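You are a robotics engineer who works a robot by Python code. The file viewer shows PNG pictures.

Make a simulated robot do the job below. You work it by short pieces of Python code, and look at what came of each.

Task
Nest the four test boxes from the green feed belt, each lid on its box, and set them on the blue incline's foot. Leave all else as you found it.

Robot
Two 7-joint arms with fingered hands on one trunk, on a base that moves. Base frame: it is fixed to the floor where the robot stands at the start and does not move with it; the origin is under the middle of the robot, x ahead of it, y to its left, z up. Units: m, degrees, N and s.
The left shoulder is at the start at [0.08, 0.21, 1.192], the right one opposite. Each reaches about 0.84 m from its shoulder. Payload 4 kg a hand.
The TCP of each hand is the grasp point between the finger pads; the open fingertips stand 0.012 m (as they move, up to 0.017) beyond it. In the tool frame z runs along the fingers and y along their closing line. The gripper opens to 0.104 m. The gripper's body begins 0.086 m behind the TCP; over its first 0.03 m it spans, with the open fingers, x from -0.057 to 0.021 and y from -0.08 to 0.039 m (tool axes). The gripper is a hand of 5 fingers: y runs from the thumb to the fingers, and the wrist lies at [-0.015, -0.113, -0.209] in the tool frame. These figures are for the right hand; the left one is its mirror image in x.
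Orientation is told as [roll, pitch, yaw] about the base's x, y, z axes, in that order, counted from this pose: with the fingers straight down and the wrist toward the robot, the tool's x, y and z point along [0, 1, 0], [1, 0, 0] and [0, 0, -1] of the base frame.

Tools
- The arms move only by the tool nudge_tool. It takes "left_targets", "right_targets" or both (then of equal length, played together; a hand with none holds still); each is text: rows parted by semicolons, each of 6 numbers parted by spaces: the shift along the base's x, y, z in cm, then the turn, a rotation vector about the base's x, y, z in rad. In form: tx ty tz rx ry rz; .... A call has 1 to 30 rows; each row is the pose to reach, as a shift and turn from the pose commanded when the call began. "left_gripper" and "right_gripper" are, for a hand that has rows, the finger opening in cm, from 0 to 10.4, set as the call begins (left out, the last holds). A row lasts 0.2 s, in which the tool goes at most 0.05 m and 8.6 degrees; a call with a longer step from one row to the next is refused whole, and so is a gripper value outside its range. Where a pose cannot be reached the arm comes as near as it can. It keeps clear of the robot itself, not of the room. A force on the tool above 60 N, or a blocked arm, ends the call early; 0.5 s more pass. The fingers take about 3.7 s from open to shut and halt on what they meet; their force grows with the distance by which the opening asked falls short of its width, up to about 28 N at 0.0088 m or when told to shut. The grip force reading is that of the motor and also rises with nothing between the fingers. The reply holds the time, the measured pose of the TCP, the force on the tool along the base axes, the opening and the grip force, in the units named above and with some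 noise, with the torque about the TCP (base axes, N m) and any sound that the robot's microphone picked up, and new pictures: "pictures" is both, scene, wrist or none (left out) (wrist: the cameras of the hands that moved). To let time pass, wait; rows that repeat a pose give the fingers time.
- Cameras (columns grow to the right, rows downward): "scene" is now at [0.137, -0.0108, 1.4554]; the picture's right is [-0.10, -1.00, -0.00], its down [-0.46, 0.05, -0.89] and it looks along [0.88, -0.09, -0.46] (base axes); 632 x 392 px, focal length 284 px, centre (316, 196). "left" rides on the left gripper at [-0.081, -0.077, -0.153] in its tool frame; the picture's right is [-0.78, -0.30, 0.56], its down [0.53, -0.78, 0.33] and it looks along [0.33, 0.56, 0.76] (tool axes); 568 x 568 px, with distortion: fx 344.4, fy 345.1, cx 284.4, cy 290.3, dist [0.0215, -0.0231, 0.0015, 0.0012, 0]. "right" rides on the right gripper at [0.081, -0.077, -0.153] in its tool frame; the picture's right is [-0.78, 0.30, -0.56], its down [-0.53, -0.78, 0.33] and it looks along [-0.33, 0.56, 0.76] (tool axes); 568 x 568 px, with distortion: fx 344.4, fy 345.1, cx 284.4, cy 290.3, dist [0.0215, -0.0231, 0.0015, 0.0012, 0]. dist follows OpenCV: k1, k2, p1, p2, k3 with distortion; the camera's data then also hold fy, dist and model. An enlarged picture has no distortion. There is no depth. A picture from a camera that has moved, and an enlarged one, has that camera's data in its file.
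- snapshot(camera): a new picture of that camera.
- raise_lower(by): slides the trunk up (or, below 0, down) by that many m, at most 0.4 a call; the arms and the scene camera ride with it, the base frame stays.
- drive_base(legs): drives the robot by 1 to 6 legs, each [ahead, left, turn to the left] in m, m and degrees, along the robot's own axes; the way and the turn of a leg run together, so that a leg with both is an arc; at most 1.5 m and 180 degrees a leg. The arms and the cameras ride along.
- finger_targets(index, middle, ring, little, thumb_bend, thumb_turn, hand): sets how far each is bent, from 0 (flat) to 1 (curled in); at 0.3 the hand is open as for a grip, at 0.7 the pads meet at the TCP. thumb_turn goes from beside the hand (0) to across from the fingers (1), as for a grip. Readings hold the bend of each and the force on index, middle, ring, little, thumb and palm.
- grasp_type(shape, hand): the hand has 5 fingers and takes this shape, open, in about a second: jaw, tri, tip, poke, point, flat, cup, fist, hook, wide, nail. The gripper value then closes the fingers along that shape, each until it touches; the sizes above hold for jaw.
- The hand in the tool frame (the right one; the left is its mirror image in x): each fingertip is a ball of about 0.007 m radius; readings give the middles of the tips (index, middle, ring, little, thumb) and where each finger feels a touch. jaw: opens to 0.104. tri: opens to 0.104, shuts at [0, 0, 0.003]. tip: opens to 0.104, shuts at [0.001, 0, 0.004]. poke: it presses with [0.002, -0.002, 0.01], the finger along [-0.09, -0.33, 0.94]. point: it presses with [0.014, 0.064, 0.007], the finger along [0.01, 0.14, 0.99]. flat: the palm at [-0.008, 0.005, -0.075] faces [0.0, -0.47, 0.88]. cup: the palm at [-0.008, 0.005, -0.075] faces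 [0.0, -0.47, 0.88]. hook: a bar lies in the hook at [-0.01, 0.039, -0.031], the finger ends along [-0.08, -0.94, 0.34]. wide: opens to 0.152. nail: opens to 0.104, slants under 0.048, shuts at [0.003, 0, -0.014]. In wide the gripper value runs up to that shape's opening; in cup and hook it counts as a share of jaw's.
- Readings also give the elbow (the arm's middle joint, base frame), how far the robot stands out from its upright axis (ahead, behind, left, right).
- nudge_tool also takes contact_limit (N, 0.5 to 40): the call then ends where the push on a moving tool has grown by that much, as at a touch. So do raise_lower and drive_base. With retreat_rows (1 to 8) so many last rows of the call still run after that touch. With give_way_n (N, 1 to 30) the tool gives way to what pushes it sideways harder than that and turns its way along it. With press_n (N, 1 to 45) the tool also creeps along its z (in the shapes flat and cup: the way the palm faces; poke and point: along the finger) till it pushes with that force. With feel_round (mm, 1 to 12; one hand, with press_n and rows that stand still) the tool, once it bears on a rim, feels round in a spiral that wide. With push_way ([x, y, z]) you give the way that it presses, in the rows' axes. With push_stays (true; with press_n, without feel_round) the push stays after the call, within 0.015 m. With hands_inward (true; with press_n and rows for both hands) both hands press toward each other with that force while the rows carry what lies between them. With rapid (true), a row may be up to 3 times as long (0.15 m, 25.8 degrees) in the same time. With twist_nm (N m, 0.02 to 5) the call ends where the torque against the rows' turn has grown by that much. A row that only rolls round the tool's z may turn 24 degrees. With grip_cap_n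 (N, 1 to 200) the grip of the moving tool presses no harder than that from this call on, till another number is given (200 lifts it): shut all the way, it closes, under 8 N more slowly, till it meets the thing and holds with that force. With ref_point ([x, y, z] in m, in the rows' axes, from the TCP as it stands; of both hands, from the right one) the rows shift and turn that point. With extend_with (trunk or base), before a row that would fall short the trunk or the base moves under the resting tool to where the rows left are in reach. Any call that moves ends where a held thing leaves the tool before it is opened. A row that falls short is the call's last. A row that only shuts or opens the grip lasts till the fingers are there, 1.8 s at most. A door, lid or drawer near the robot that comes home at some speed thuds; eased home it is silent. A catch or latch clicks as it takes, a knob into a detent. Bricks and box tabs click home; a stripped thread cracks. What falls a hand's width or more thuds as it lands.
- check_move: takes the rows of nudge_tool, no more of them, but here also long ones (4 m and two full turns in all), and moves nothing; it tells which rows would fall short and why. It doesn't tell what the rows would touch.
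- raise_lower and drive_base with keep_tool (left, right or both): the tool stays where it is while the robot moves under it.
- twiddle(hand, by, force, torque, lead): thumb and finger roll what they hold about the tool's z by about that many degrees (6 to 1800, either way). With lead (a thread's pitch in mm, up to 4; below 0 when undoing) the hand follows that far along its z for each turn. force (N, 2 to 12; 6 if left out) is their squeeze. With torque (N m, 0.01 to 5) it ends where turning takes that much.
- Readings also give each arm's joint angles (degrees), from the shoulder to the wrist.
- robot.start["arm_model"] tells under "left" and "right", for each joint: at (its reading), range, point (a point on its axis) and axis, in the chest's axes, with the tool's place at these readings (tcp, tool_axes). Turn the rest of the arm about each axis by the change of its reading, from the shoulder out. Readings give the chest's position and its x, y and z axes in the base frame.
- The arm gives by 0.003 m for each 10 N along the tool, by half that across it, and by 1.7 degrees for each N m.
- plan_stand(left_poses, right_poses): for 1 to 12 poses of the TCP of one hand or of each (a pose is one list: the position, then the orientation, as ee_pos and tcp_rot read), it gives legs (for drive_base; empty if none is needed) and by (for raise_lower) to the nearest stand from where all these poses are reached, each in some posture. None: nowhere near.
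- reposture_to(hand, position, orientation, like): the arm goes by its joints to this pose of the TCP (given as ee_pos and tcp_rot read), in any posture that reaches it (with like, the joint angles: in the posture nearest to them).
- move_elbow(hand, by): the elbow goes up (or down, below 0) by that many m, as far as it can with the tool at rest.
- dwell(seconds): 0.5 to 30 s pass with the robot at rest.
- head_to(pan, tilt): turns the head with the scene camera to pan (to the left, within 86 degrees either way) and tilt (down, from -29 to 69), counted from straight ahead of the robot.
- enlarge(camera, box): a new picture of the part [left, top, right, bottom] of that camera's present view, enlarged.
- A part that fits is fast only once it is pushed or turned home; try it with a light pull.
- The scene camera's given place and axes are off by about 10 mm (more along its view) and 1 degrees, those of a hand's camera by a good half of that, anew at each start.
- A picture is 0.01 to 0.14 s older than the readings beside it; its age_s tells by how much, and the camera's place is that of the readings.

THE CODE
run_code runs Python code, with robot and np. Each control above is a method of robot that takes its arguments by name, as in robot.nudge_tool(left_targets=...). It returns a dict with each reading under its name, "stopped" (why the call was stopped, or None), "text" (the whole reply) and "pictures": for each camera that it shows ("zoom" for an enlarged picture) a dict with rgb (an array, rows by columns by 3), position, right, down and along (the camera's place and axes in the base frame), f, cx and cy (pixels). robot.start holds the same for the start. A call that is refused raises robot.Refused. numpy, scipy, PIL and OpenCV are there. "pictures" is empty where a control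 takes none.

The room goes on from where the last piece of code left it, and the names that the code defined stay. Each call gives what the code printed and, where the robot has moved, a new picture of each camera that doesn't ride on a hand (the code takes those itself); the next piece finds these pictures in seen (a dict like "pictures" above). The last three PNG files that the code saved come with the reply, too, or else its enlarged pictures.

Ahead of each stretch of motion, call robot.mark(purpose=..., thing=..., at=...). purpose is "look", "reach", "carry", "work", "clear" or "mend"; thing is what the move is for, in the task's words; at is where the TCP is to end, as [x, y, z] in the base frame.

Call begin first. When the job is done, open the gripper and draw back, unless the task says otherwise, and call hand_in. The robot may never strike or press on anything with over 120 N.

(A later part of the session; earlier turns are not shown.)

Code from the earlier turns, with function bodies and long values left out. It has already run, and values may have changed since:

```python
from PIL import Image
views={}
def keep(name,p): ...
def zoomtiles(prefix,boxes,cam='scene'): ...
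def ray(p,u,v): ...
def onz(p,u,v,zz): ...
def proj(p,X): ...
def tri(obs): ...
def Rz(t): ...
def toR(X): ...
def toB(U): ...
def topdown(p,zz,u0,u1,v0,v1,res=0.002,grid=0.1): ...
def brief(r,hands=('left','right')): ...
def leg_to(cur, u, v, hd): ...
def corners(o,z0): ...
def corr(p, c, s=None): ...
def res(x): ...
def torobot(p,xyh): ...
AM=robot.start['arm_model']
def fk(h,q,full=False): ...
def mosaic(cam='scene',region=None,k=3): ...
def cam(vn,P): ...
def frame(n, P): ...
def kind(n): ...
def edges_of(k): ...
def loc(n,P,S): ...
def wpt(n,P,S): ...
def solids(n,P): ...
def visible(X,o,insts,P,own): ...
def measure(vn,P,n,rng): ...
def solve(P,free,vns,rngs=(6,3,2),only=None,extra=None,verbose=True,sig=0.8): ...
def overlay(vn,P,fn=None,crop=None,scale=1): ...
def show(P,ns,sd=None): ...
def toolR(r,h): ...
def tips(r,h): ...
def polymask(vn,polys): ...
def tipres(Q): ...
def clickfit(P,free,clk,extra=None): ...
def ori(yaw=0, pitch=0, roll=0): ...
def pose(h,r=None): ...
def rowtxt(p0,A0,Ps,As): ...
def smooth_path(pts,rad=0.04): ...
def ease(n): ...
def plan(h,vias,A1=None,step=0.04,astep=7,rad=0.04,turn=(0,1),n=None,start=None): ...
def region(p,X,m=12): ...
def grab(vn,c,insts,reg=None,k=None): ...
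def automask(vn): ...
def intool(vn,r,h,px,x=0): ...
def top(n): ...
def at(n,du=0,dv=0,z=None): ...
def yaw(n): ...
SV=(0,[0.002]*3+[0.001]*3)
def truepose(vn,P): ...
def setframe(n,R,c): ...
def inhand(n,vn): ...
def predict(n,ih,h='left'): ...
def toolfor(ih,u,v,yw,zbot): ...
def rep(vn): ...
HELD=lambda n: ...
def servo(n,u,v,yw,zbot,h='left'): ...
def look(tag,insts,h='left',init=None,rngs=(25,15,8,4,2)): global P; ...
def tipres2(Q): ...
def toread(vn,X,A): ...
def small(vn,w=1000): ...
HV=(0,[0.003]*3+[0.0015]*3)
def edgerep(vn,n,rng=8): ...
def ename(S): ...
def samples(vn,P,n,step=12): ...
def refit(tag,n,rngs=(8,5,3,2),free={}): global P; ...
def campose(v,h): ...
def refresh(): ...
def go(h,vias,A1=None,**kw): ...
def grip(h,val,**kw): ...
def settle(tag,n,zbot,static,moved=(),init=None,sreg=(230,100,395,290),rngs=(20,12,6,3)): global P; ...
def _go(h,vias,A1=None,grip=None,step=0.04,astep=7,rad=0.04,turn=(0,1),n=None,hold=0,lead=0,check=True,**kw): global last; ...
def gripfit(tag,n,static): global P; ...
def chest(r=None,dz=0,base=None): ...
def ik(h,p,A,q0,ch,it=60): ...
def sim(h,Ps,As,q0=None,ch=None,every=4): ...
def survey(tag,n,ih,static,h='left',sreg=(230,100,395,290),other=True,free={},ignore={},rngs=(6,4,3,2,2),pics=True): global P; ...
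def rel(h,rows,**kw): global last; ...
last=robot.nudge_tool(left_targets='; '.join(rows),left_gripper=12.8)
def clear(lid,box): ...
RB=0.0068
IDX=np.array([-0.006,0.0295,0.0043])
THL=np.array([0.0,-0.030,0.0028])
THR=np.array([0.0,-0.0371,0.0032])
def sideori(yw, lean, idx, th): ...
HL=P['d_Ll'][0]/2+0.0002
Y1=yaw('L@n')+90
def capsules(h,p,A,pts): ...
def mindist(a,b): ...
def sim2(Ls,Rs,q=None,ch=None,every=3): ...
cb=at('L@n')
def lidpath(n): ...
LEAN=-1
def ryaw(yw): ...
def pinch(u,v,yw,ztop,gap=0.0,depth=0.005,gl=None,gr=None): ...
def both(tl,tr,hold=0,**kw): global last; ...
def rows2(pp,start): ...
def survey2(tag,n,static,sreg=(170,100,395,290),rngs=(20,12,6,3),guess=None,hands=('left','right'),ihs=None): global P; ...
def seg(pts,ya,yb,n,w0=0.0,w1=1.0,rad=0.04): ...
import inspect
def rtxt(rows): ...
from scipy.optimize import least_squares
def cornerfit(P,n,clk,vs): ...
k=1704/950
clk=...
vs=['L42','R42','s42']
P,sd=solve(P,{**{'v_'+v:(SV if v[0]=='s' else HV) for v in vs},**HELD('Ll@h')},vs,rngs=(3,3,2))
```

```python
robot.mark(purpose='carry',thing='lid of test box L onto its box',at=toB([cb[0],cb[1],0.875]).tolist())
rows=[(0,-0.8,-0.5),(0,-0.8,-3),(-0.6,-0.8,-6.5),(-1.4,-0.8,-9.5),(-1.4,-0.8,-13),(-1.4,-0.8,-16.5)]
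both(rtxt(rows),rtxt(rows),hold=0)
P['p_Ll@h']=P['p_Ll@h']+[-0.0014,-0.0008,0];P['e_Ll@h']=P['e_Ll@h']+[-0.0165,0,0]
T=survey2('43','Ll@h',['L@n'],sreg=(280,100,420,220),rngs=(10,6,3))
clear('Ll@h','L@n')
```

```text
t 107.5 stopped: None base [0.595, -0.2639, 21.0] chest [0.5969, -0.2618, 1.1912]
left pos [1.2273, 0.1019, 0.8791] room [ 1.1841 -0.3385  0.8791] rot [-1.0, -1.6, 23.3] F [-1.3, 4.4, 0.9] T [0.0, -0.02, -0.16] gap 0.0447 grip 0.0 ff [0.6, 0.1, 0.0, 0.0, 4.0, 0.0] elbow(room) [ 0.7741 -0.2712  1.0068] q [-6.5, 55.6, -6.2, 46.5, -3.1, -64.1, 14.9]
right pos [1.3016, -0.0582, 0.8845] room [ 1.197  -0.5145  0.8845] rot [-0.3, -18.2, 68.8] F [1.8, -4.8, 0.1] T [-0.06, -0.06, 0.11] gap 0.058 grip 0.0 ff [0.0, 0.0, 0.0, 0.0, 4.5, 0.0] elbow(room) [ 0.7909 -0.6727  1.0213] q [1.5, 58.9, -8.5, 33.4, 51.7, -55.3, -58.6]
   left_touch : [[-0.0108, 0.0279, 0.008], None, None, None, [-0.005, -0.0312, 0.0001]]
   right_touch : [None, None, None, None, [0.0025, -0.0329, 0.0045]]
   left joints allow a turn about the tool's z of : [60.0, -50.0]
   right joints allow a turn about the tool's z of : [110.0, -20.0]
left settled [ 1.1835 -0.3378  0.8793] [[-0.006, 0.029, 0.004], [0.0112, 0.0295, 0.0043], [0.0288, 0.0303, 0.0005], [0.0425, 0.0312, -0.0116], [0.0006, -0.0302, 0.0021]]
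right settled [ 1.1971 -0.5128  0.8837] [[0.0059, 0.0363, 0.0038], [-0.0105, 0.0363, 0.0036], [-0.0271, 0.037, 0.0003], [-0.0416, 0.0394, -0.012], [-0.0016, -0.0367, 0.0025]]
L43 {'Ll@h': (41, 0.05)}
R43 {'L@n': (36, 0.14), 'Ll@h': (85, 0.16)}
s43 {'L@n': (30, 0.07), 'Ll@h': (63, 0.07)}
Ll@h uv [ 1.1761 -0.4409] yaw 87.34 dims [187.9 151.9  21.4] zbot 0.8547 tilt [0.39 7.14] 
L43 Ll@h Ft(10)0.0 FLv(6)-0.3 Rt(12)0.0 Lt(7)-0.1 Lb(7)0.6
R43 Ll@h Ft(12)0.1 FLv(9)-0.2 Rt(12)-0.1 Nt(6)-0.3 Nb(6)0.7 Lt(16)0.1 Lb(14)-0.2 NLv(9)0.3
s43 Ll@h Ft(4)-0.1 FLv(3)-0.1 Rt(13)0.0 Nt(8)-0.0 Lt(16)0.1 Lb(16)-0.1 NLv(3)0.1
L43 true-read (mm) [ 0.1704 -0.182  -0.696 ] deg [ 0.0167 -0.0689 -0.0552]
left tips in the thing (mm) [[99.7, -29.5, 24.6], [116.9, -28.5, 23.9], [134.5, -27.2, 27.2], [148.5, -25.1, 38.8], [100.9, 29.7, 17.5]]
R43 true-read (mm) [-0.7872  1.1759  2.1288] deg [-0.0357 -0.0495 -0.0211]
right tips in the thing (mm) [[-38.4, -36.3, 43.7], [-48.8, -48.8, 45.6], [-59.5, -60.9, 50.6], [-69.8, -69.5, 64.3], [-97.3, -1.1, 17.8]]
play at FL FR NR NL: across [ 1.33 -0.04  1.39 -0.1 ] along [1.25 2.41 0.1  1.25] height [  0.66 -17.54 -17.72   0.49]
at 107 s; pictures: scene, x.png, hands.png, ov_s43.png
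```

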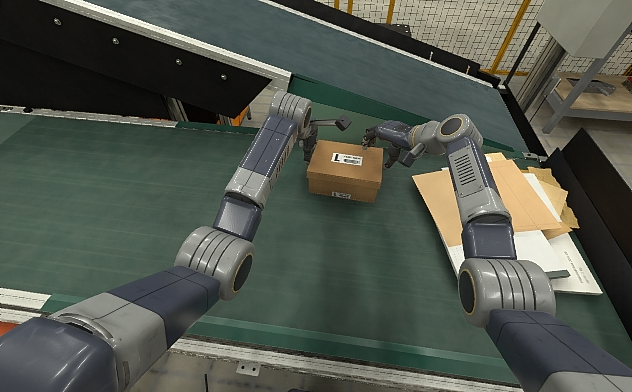

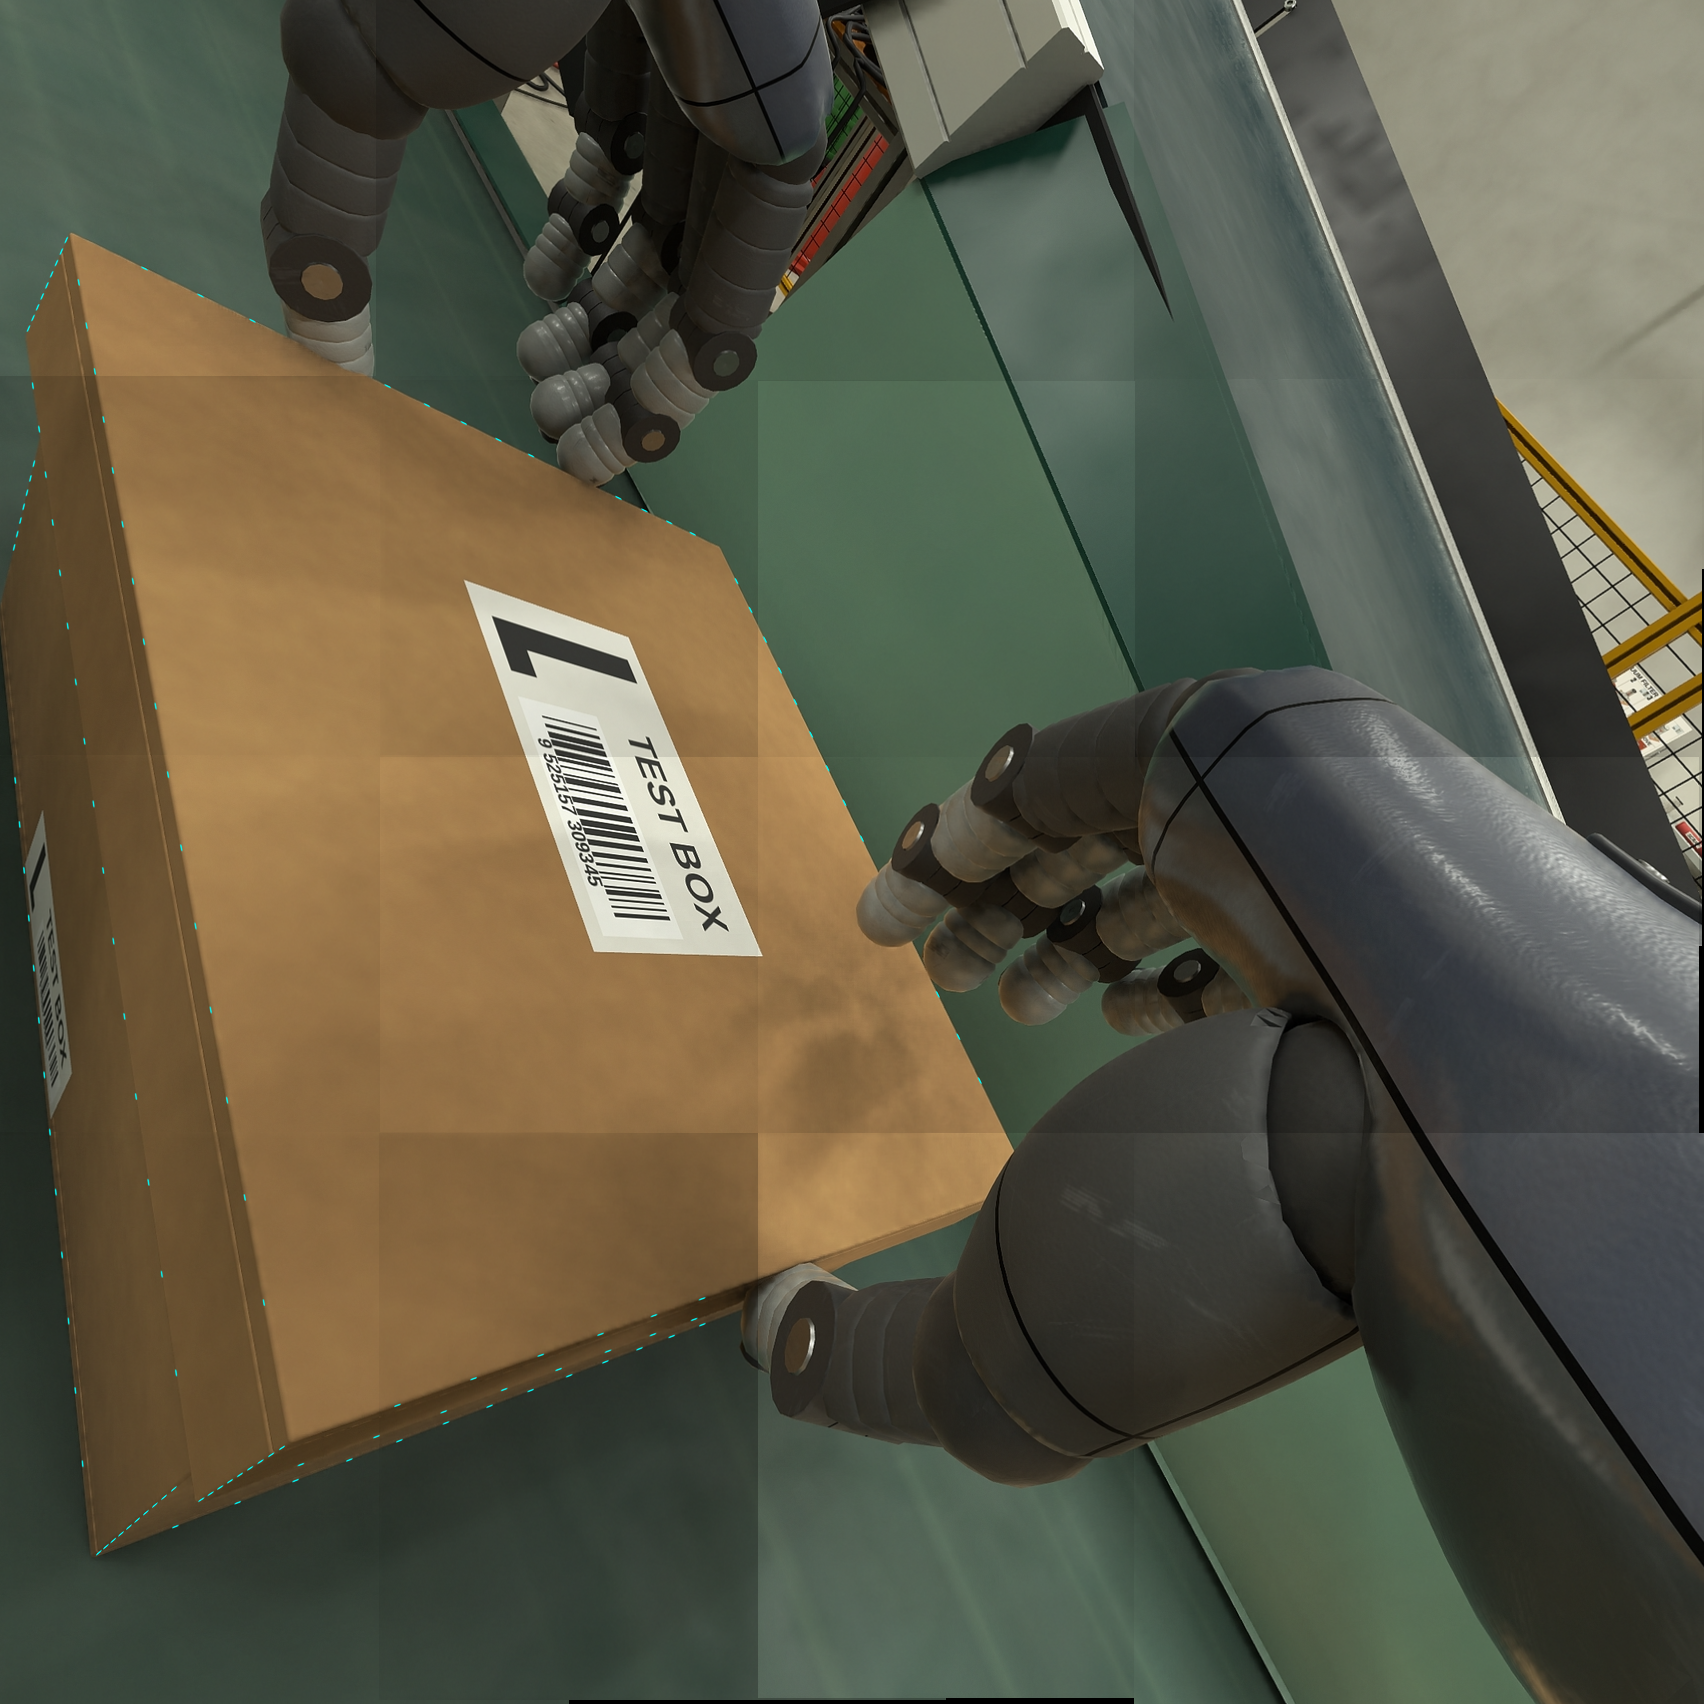

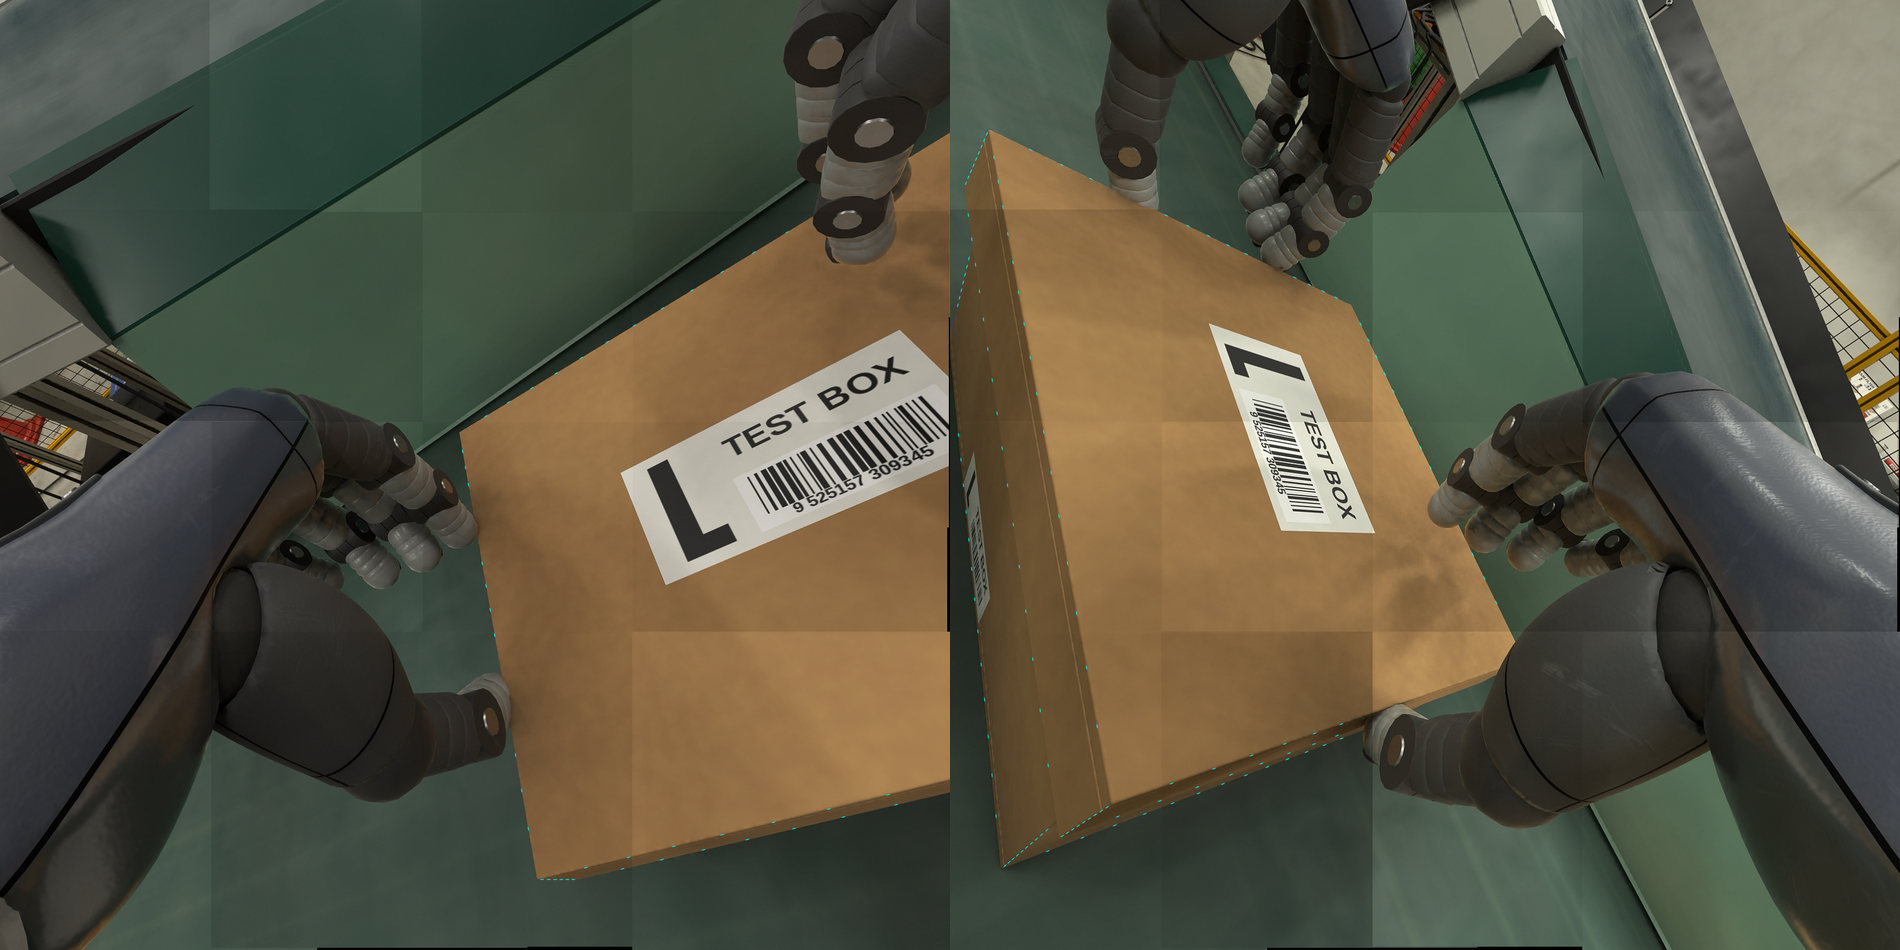

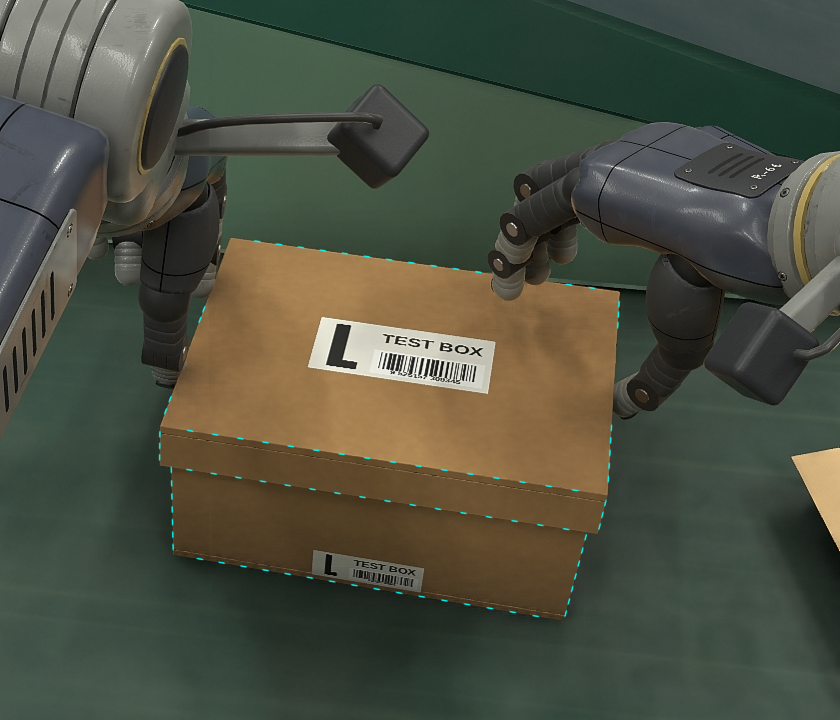

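```python
robot.mark(purpose='work',thing='lid of test box L, pressed home',at=toB([cb[0],cb[1],0.866]).tolist())
R_=[(-1.6,-0.3,0),(-2.7,-0.6,0),(-2.9,-0.6,-1.5),(-3.3,-0.6,-5),(-3.9,-0.6,-8.5)]
L_=[(-0.3,0.3,0),(-0.5,0.6,0),(-0.7,0.6,-1.5),(-1.2,0.6,-6),(-1.8,0.6,-10.5)]
both(rtxt(L_),rtxt(R_),hold=0)
p=mosaic('scene',(280,100,420,220),6);Image.fromarray(p['rgb']).save('a.png')
```

```text
t 108.9 stopped: None base [0.595, -0.2639, 21.0] chest [0.597, -0.2618, 1.1911]
left pos [1.2252, 0.1021, 0.8678] room [ 1.1822 -0.3376  0.8678] rot [-1.1, -1.3, 23.4] F [-2.2, 3.8, 0.2] T [0.05, -0.01, -0.08] gap 0.0447 grip 0.1 ff [0.6, 0.0, 0.0, 0.1, 3.6, 0.0] elbow(room) [ 0.7725 -0.2716  1.0027] q [-6.5, 54.6, -6.2, 46.1, -3.2, -62.8, 14.9]
right pos [1.2991, -0.059, 0.8762] room [ 1.1944 -0.5144  0.8762] rot [-0.3, -18.2, 68.8] F [2.4, -4.0, 0.2] T [-0.07, -0.03, 0.13] gap 0.0578 grip 0.0 ff [0.0, 0.0, 0.0, 0.0, 4.2, 0.0] elbow(room) [ 0.7885 -0.6738  1.0131] q [1.6, 57.7, -8.4, 33.9, 51.8, -54.9, -59.3]
   left_touch : [[-0.0122, 0.0313, 0.0015], None, None, None, [-0.0055, -0.0319, 0.0011]]
   right_touch : [None, None, None, None, [0.0037, -0.0318, 0.0041]]
   left joints allow a turn about the tool's z of : [60.0, -50.0]
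   right joints allow a turn about the tool's z of : [120.0, -20.0]
left settled [ 1.1814 -0.3366  0.867 ] [[-0.006, 0.029, 0.004], [0.0112, 0.0295, 0.0043], [0.0288, 0.0303, 0.0005], [0.0425, 0.0312, -0.0116], [0.0, -0.0305, 0.0028]]
right settled [ 1.194  -0.5138  0.8743] [[0.0059, 0.0363, 0.0038], [-0.0105, 0.0363, 0.0036], [-0.0271, 0.037, 0.0003], [-0.0416, 0.0394, -0.012], [-0.0001, -0.0374, 0.003]]
at 109 s; pictures: scene, a.png
```

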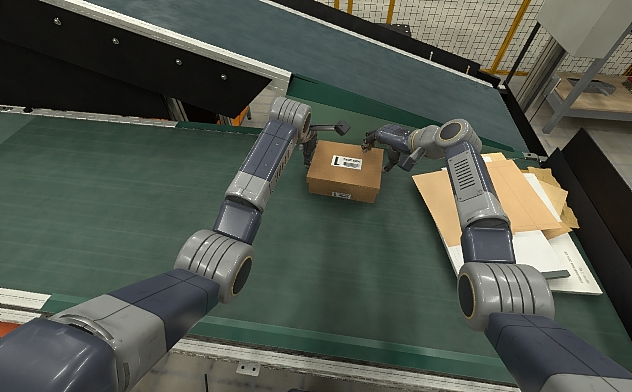

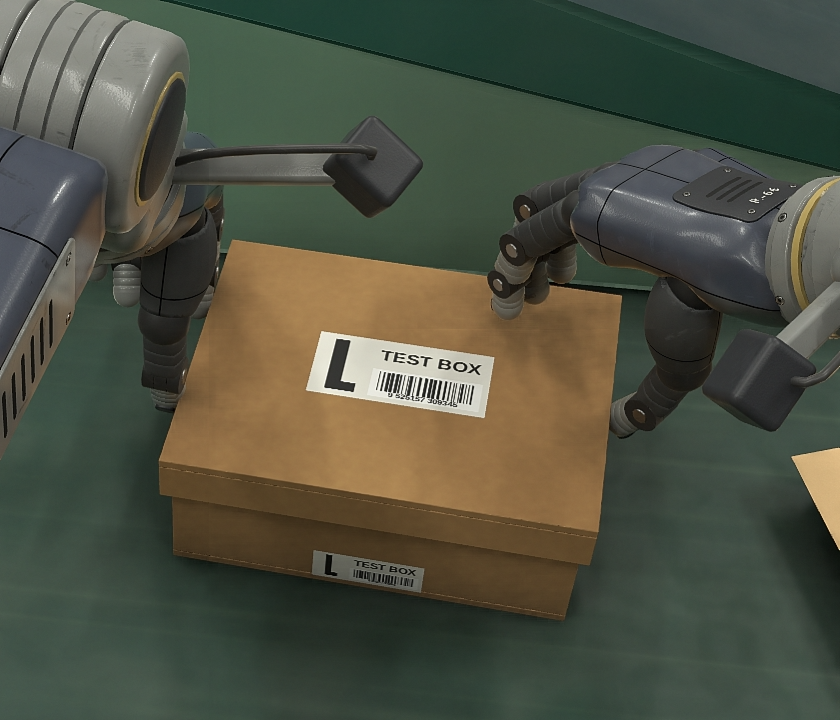

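```python
P['p_Ll@h']=np.array([cb[0],cb[1],np.radians(Y1)]);P['e_Ll@h']=np.array([0.8462-P['z0'][0] if np.ndim(P['z0']) else 0.8462-P['z0'],0,0.005])
T=survey2('44','Ll@h',['L@n'],sreg=(280,100,420,220),rngs=(10,6,3))
clear('Ll@h','L@n')
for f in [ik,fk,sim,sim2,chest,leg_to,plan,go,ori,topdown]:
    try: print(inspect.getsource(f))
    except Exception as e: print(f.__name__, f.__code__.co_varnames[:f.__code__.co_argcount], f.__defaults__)
print(IDX,THL,THR,LEAN,HL,RB)
print(last['text'])
```

```text
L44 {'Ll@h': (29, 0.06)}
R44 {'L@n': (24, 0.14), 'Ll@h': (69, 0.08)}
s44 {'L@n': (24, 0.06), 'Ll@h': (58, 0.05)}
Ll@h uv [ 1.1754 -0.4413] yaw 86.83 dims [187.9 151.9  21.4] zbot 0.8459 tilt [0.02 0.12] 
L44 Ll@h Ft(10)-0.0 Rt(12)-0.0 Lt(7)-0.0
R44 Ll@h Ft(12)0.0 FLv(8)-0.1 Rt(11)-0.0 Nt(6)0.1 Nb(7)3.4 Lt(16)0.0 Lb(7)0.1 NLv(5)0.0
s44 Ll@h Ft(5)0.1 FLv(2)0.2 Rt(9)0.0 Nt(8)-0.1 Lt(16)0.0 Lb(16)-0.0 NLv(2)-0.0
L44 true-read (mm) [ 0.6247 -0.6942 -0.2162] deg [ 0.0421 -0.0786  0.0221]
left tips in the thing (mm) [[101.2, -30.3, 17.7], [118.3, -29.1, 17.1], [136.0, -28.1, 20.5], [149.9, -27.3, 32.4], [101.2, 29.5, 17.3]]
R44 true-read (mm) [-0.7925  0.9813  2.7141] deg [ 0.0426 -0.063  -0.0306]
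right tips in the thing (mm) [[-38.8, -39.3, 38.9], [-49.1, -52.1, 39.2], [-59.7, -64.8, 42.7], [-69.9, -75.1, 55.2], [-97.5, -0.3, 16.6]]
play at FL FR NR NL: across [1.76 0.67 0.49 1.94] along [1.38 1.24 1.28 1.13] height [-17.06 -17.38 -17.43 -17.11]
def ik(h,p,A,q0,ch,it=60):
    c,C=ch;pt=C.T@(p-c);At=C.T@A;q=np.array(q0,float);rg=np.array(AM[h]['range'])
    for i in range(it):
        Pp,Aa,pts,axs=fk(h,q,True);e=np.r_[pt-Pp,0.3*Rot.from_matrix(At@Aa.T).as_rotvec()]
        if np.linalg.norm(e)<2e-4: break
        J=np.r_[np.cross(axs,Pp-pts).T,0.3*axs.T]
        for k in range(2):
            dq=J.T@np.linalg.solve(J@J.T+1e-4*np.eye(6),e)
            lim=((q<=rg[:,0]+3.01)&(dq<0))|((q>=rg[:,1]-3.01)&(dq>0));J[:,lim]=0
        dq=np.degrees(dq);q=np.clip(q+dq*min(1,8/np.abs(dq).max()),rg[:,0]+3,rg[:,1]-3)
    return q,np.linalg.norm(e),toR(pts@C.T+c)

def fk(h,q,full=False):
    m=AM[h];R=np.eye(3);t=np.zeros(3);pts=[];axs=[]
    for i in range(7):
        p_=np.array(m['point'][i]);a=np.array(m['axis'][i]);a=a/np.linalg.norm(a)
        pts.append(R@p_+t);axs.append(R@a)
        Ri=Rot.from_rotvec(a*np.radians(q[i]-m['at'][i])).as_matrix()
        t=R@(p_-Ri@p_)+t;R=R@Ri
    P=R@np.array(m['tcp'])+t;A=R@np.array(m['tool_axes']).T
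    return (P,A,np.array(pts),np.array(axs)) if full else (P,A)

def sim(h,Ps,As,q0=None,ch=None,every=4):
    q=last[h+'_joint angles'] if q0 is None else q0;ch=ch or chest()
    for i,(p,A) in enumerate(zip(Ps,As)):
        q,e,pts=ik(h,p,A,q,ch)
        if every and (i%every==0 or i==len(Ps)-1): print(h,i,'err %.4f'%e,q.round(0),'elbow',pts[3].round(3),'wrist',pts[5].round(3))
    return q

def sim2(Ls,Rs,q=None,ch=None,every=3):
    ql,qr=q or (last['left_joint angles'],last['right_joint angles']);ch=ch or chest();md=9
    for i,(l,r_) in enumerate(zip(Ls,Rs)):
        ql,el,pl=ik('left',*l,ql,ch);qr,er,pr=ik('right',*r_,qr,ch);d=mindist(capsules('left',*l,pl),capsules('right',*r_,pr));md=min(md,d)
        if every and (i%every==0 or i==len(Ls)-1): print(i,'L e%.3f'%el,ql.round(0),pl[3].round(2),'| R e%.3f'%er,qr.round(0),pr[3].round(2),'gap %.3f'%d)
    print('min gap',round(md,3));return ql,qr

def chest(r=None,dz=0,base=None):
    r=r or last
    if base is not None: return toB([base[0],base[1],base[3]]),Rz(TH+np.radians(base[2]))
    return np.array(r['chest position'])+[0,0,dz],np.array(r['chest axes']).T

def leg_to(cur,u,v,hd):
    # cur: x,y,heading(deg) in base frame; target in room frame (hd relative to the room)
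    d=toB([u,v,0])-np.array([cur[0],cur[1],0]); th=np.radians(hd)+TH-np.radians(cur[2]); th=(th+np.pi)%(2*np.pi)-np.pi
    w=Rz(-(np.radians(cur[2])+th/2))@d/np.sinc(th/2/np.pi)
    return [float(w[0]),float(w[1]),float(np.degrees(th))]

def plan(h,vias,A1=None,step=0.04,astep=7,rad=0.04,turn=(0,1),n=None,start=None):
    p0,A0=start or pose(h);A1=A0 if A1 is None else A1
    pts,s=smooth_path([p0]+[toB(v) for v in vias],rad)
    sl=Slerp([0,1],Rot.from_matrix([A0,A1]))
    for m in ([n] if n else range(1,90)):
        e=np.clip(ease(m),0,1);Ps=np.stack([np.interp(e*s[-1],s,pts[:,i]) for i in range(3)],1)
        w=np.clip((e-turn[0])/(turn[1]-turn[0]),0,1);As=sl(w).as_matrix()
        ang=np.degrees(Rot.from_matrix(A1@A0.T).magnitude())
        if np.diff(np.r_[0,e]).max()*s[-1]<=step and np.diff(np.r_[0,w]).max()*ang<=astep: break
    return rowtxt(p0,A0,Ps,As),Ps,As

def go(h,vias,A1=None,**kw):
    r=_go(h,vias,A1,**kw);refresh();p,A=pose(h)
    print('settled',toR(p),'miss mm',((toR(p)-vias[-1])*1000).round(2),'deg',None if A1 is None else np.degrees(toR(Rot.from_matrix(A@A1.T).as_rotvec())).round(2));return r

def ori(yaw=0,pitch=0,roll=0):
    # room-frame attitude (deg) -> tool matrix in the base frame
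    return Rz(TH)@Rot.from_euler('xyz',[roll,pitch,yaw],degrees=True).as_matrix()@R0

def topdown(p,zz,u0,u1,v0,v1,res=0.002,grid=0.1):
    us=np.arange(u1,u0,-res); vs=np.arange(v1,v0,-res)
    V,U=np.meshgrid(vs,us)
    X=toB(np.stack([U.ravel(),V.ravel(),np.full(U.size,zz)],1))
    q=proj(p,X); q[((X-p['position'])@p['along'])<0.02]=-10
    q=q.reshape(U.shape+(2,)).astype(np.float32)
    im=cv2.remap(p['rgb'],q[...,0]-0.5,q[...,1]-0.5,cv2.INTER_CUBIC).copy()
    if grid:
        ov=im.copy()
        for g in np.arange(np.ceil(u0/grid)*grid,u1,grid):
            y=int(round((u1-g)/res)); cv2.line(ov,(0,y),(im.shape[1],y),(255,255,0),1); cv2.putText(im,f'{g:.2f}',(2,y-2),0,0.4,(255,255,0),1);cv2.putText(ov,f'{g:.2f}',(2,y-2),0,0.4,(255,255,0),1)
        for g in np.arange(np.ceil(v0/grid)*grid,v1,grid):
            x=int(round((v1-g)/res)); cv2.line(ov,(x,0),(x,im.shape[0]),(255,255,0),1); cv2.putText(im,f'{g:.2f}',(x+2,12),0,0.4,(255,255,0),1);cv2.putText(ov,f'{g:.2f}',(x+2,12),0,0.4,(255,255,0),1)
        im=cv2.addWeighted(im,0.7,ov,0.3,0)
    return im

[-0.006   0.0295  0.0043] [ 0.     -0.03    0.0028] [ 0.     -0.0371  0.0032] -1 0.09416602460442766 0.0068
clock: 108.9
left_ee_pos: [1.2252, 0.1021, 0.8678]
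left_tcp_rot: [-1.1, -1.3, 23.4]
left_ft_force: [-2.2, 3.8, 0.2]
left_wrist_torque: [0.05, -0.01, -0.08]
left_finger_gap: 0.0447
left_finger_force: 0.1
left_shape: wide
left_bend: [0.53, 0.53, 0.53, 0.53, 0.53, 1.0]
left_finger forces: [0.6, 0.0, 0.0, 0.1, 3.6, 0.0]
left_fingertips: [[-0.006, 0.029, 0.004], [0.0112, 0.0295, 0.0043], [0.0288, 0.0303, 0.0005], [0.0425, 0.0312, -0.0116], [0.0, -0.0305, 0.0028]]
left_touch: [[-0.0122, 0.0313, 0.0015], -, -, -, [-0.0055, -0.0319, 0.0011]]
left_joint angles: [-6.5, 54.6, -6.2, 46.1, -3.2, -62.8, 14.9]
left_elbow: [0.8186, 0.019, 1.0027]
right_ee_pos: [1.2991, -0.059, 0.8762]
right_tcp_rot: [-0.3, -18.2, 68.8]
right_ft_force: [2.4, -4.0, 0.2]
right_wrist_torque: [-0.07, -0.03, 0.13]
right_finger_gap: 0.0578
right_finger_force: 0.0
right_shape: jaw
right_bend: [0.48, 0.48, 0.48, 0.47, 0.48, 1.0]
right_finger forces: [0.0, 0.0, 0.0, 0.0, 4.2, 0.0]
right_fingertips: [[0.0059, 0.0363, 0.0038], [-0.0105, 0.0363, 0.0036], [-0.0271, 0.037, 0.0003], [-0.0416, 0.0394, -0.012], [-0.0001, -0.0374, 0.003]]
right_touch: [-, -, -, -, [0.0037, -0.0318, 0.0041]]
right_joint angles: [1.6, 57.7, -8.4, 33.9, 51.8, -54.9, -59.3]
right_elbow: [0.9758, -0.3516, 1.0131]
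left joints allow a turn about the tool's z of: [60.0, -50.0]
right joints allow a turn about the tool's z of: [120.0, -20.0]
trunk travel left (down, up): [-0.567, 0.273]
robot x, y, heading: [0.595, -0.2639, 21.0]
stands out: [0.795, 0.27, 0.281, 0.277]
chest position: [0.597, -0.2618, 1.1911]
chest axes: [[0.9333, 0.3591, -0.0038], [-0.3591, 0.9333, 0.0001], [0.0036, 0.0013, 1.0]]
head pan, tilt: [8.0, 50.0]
at 109 s; pictures: x.png, hands.png, ov_s44.png
```

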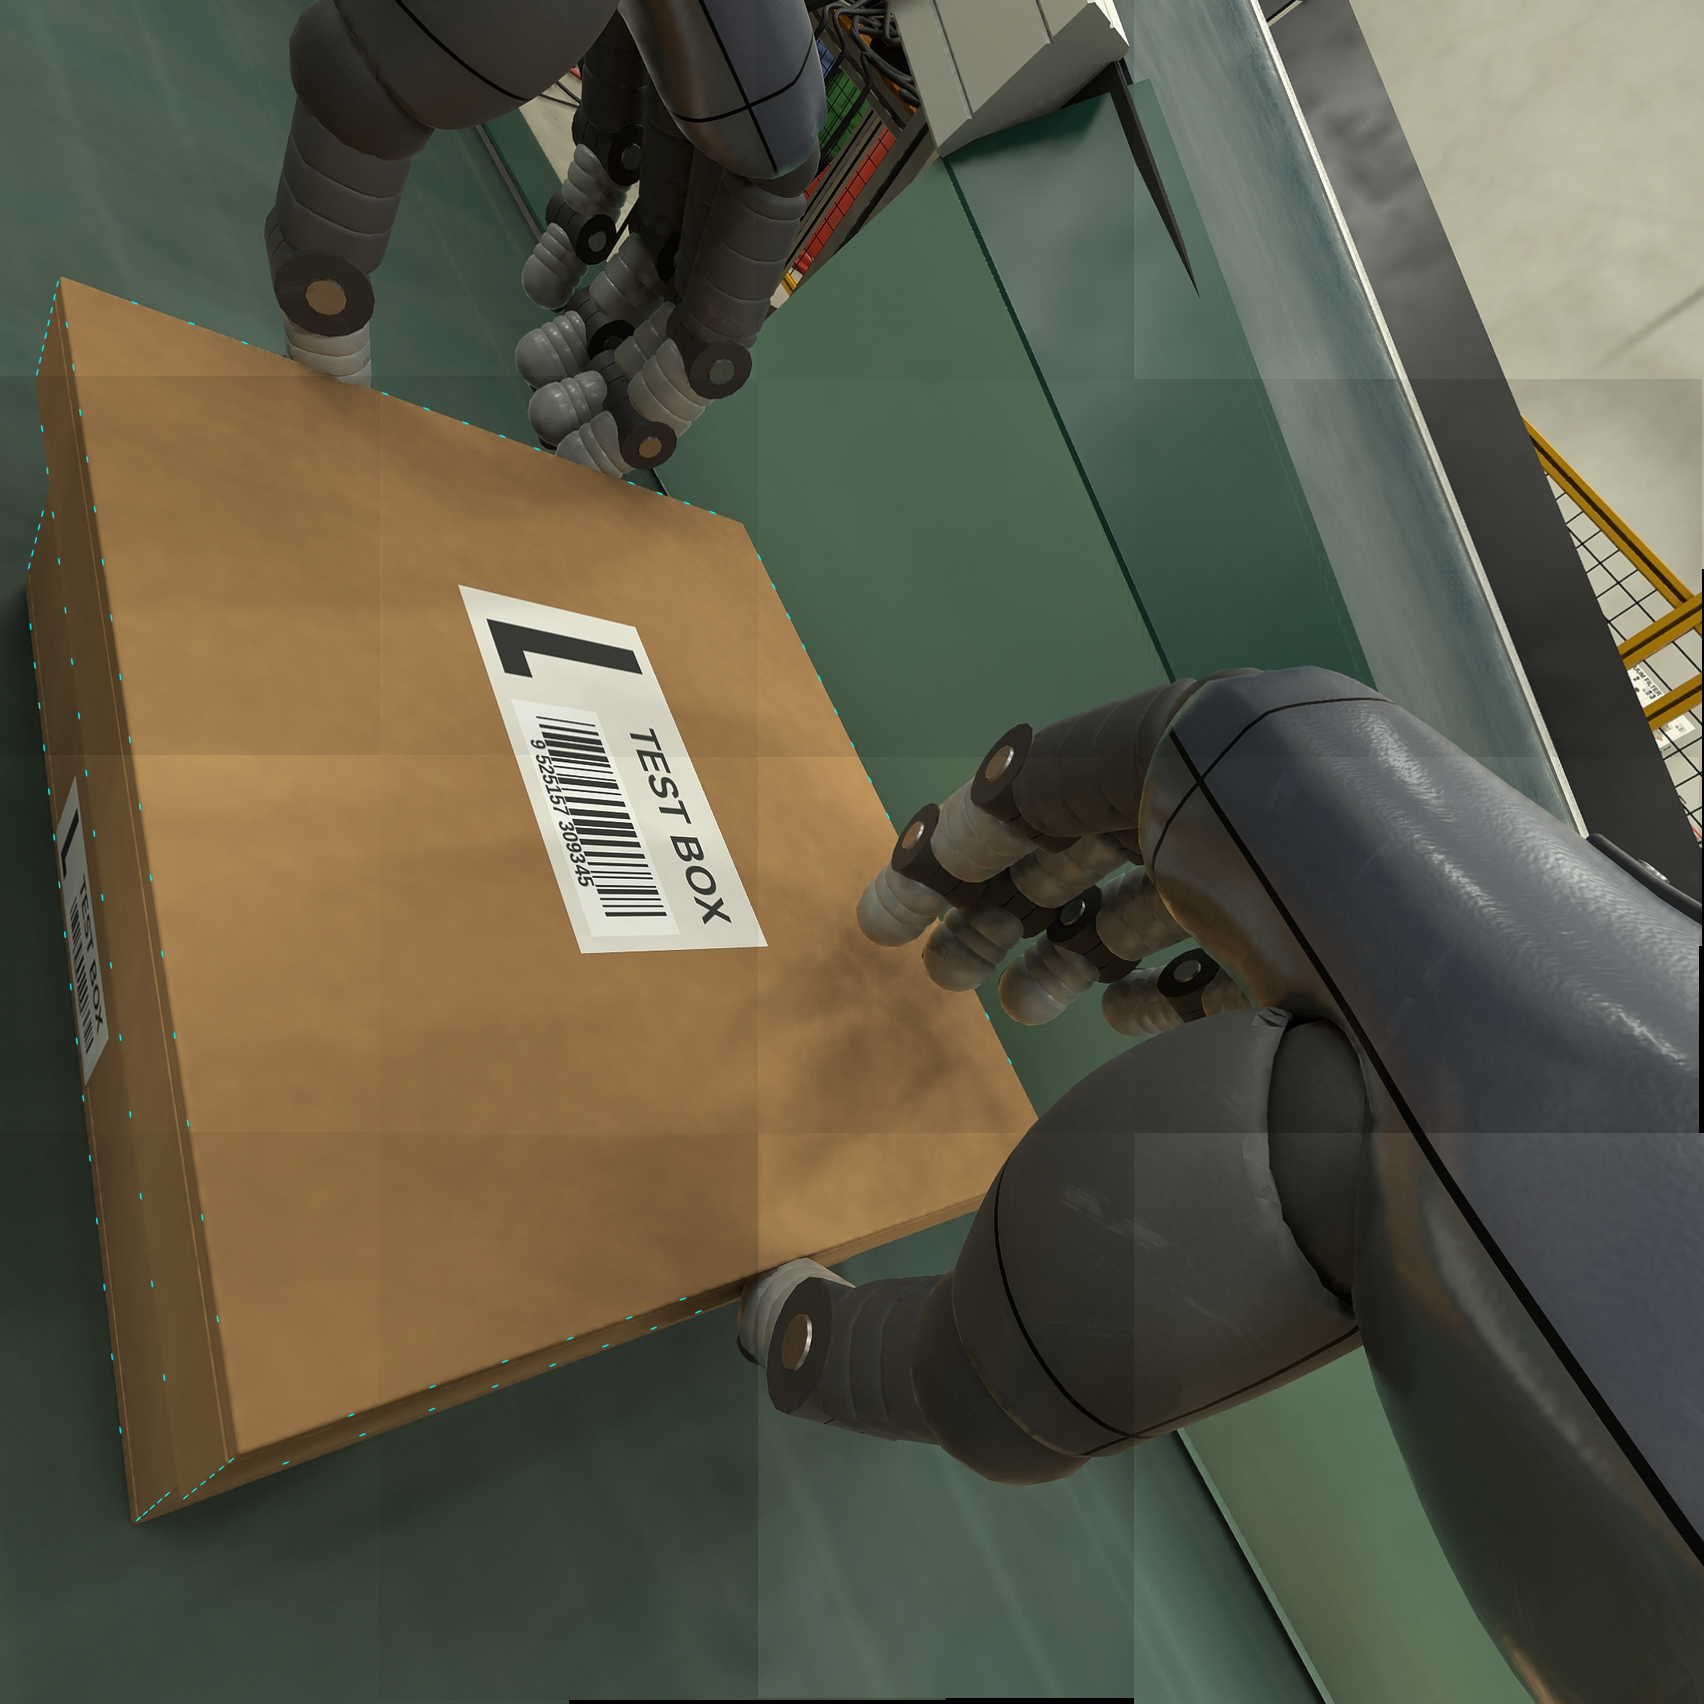

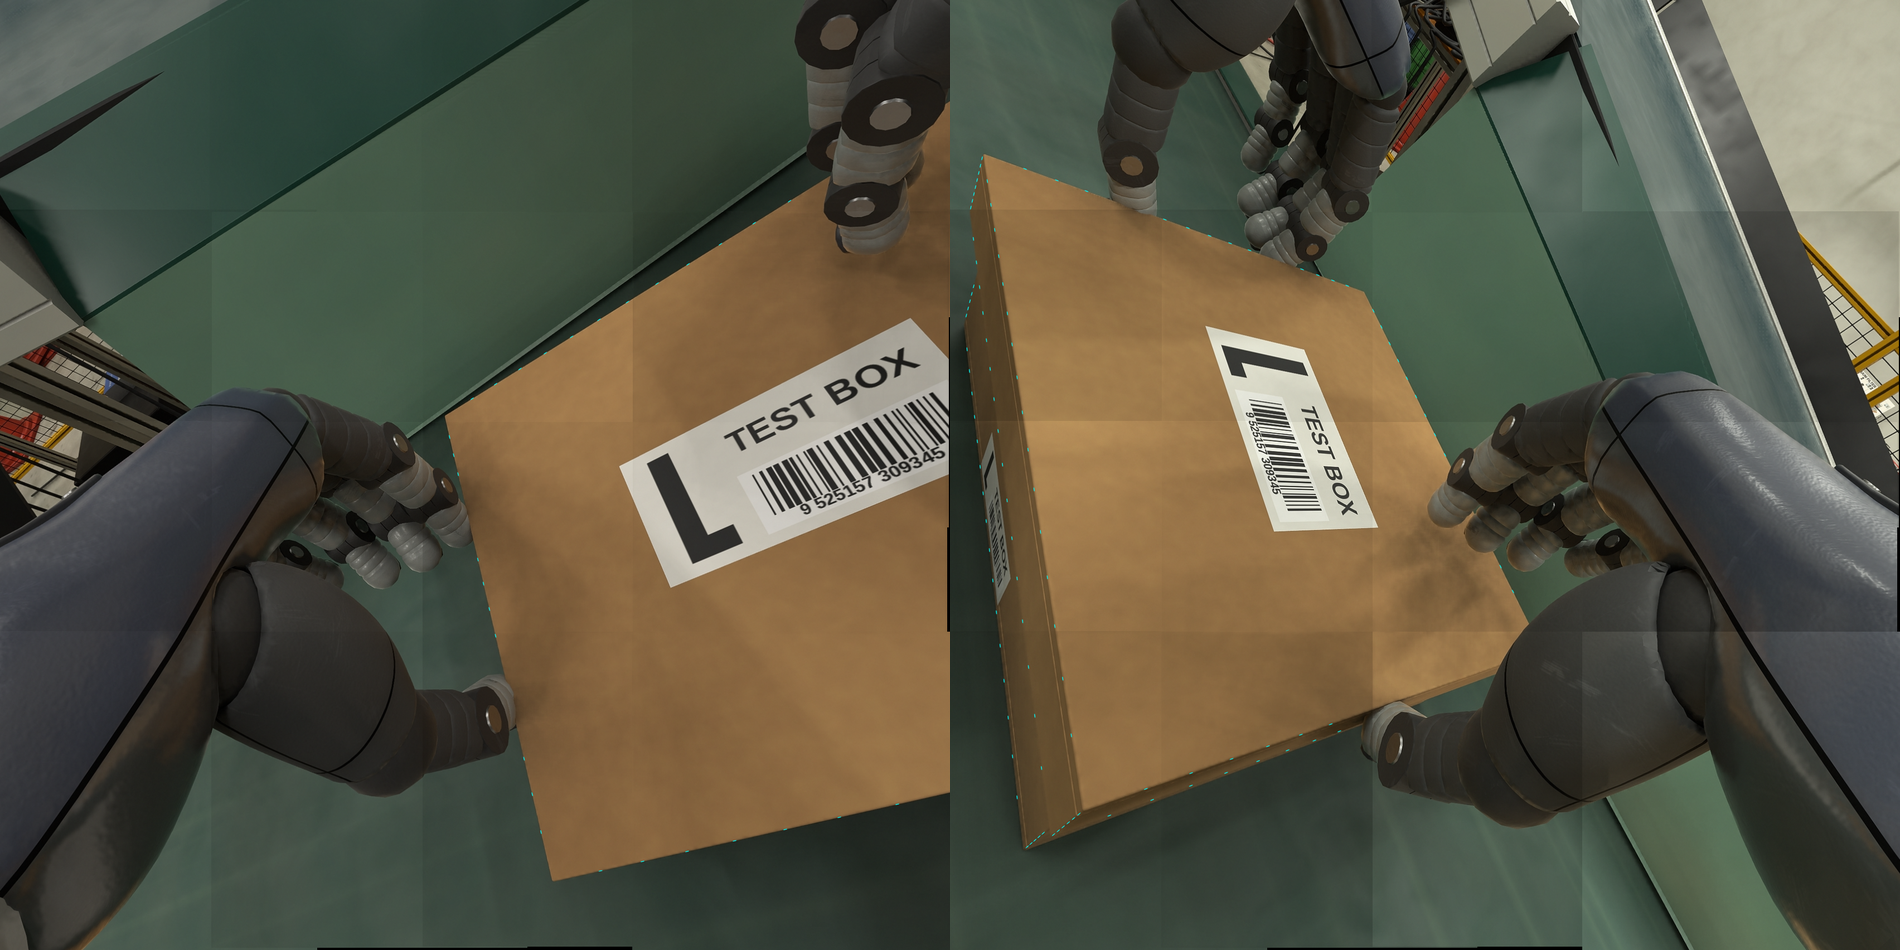

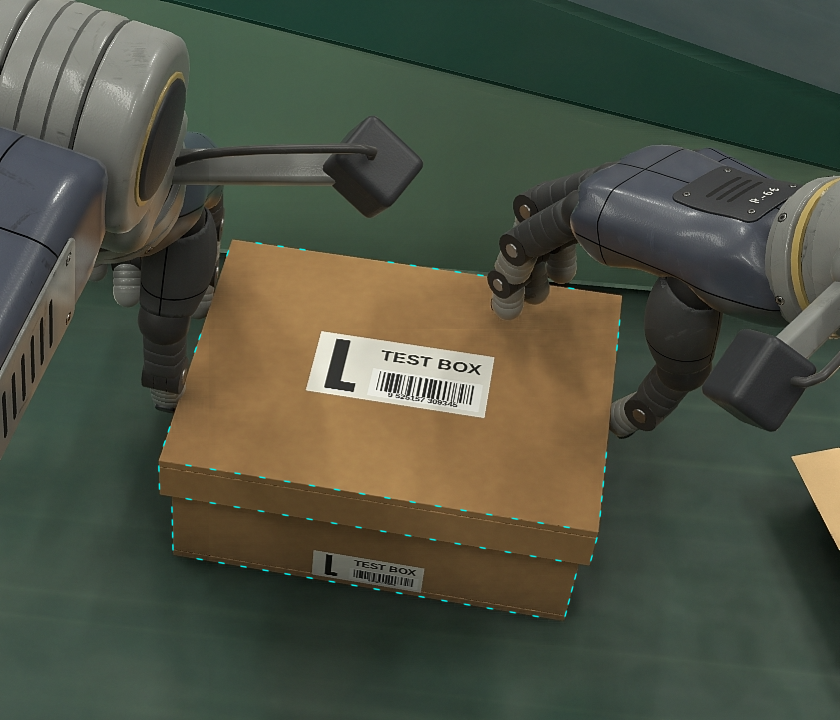

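```python
for k,v in views.items():
    if v.get('cam','scene')=='scene' and not k[0] in 'sLRho':
        a=toR(v['along']);print(k,v['rgb'].shape,toR(v['position']).round(3),'az %.0f el %.0f'%(np.degrees(np.arctan2(a[1],a[0])),np.degrees(np.arcsin(a[2]))))
print(list(views))
import os;print(sorted(os.listdir('.')))
print(AM['right']['range'])
```

```text
z1 (392, 632, 3) [ 0.124 -0.059  1.455] az -26 el -27
z2 (392, 632, 3) [ 0.124 -0.059  1.455] az -26 el -27
z3 (392, 632, 3) [ 0.124 -0.059  1.455] az -26 el -27
m0 (1176, 1896, 3) [ 0.124 -0.059  1.455] az -26 el -27
m0b (1080, 1980, 3) [ 0.124 -0.059  1.455] az -26 el -27
m1 (784, 1264, 3) [ 0.107 -0.006  1.406] az 4 el -58
m2 (784, 1264, 3) [ 0.054 -0.104  1.43 ] az -76 el -42
m3 (1176, 1896, 3) [ 0.135 -0.426  1.442] az 1 el -35
m3b (690, 1260, 3) [ 0.135 -0.426  1.442] az 1 el -35
m4 (1176, 1896, 3) [ 0.581 -0.444  1.417] az 8 el -50
m4b (1200, 1560, 3) [ 0.581 -0.444  1.417] az 8 el -50
m5b (1290, 1830, 3) [ 0.582 -0.443  1.417] az 8 el -50
m6b (1290, 990, 3) [ 0.582 -0.443  1.417] az 8 el -50
['s0', 'z1', 'z2', 'z3', 'm0', 'm0b', 'm1', 'm2', 'm3', 'm3b', 'h_left', 'h_right', 'm4', 'h4_left', 'h4_right', 'm4b', 'hl4', 'hr4', 'hlw', 'hl5', 'm5b', 'hl6', 'm6b', 'h7', 's7', 'o7', 'h8', 's8', 'o8', 's9', 'h9', 'o9', 'h10', 's10', 'h11', 'h12', 's12', 'o12', 'h13', 's13', 'o13', 'h14', 's14', 'o14', 's15', 'h15', 'o15', 'h16', 's16', 'o16', 'h17', 'h18', 's18', 'o18', 'h19', 's19', 'o19', 's20', 'h20', 'o20', 'h21', 's21', 'h22', 'h23', 'h24', 's24', 'o24', 'h25', 's25', 'o25', 'h26', 's26', 'o26', 's27', 'h27', 'o27', 'h28', 'h29', 'h30', 'h31', 's31', 'o31', 'h32', 's32', 'o32', 'h33', 's33', 'o33', 'h34', 's34', 'o34', 's35', 'h35', 'o35', 'h36', 'h37', 'L38', 'R38', 's38', 'L39', 'R39', 's39', 'L40', 'R40', 's40',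 'L41', 'R41', 's41', 'L42', 'R42', 's42', 'L43', 'R43', 's43', 'L44', 'R44', 's44']
['.link', '.mark', '.new', '.shown', 'a.png', 'b.png', 'c.png', 'h4_left.png', 'h4_right.png', 'h_left.png', 'h_right.png', 'hands.png', 'hl4.png', 'hlw.png', 'hr4.png', 'm0.png', 'm1.png', 'm2.png', 'm3.png', 'm3b.png', 'm4.png', 'm4b.png', 'now.json', 'ov.png', 'ov_h10.png', 'ov_h11.png', 'ov_h12.png', 'ov_h13.png', 'ov_h14.png', 'ov_h15.png', 'ov_h16.png', 'ov_h18.png', 'ov_h19.png', 'ov_h20.png', 'ov_h21.png', 'ov_h22.png', 'ov_h23.png', 'ov_h24.png', 'ov_h25.png', 'ov_h26.png', 'ov_h27.png', 'ov_h28.png', 'ov_h29.png', 'ov_h30.png', 'ov_h31.png', 'ov_h32.png', 'ov_h33.png', 'ov_h34.png', 'ov_h35.png', 'ov_h36.png', 'ov_h37.png', 'ov_h7.png', 'ov_h8.png', 'ov_h9.png', 'ov_hl5.png', 'ov_hl6.png', 'ov_m4b.png', 'ov_m5b.png', 'ov_o25.png', 'ov_o26.png', 'ov_o27.png', 'ov_o31.png', 'ov_o32.png', 'ov_o33.png', 'ov_o34.png', 'ov_o35.png', 'ov_s12.png', 'ov_s13.png', 'ov_s14.png', 'ov_s18.png', 'ov_s19.png', 'ov_s21.png', 'ov_s24.png', 'ov_s25.png', 'ov_s26.png', 'ov_s27.png', 'ov_s31.png', 'ov_s32.png', 'ov_s33.png', 'ov_s34.png', 'ov_s35.png', 'ov_s38.png', 'ov_s39.png', 'ov_s40.png', 'ov_s41.png', 'ov_s42.png', 'ov_s43.png', 'ov_s44.png', 'ov_s7.png', 'ov_s8.png', 'ov_s9.png', 'pics', 'printed.txt', 't0.png', 't1.png', 't2.png', 'z1.png', 'z2.png', 'z3.png']
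[[-107.0, 107.0], [-66.0, 124.0], [-147.0, 147.0], [2.0, 147.0], [-164.0, 164.0], [-115.0, 115.0], [-172.0, 172.0]]
at 109 s; pictures: none, as the robot has not moved
```

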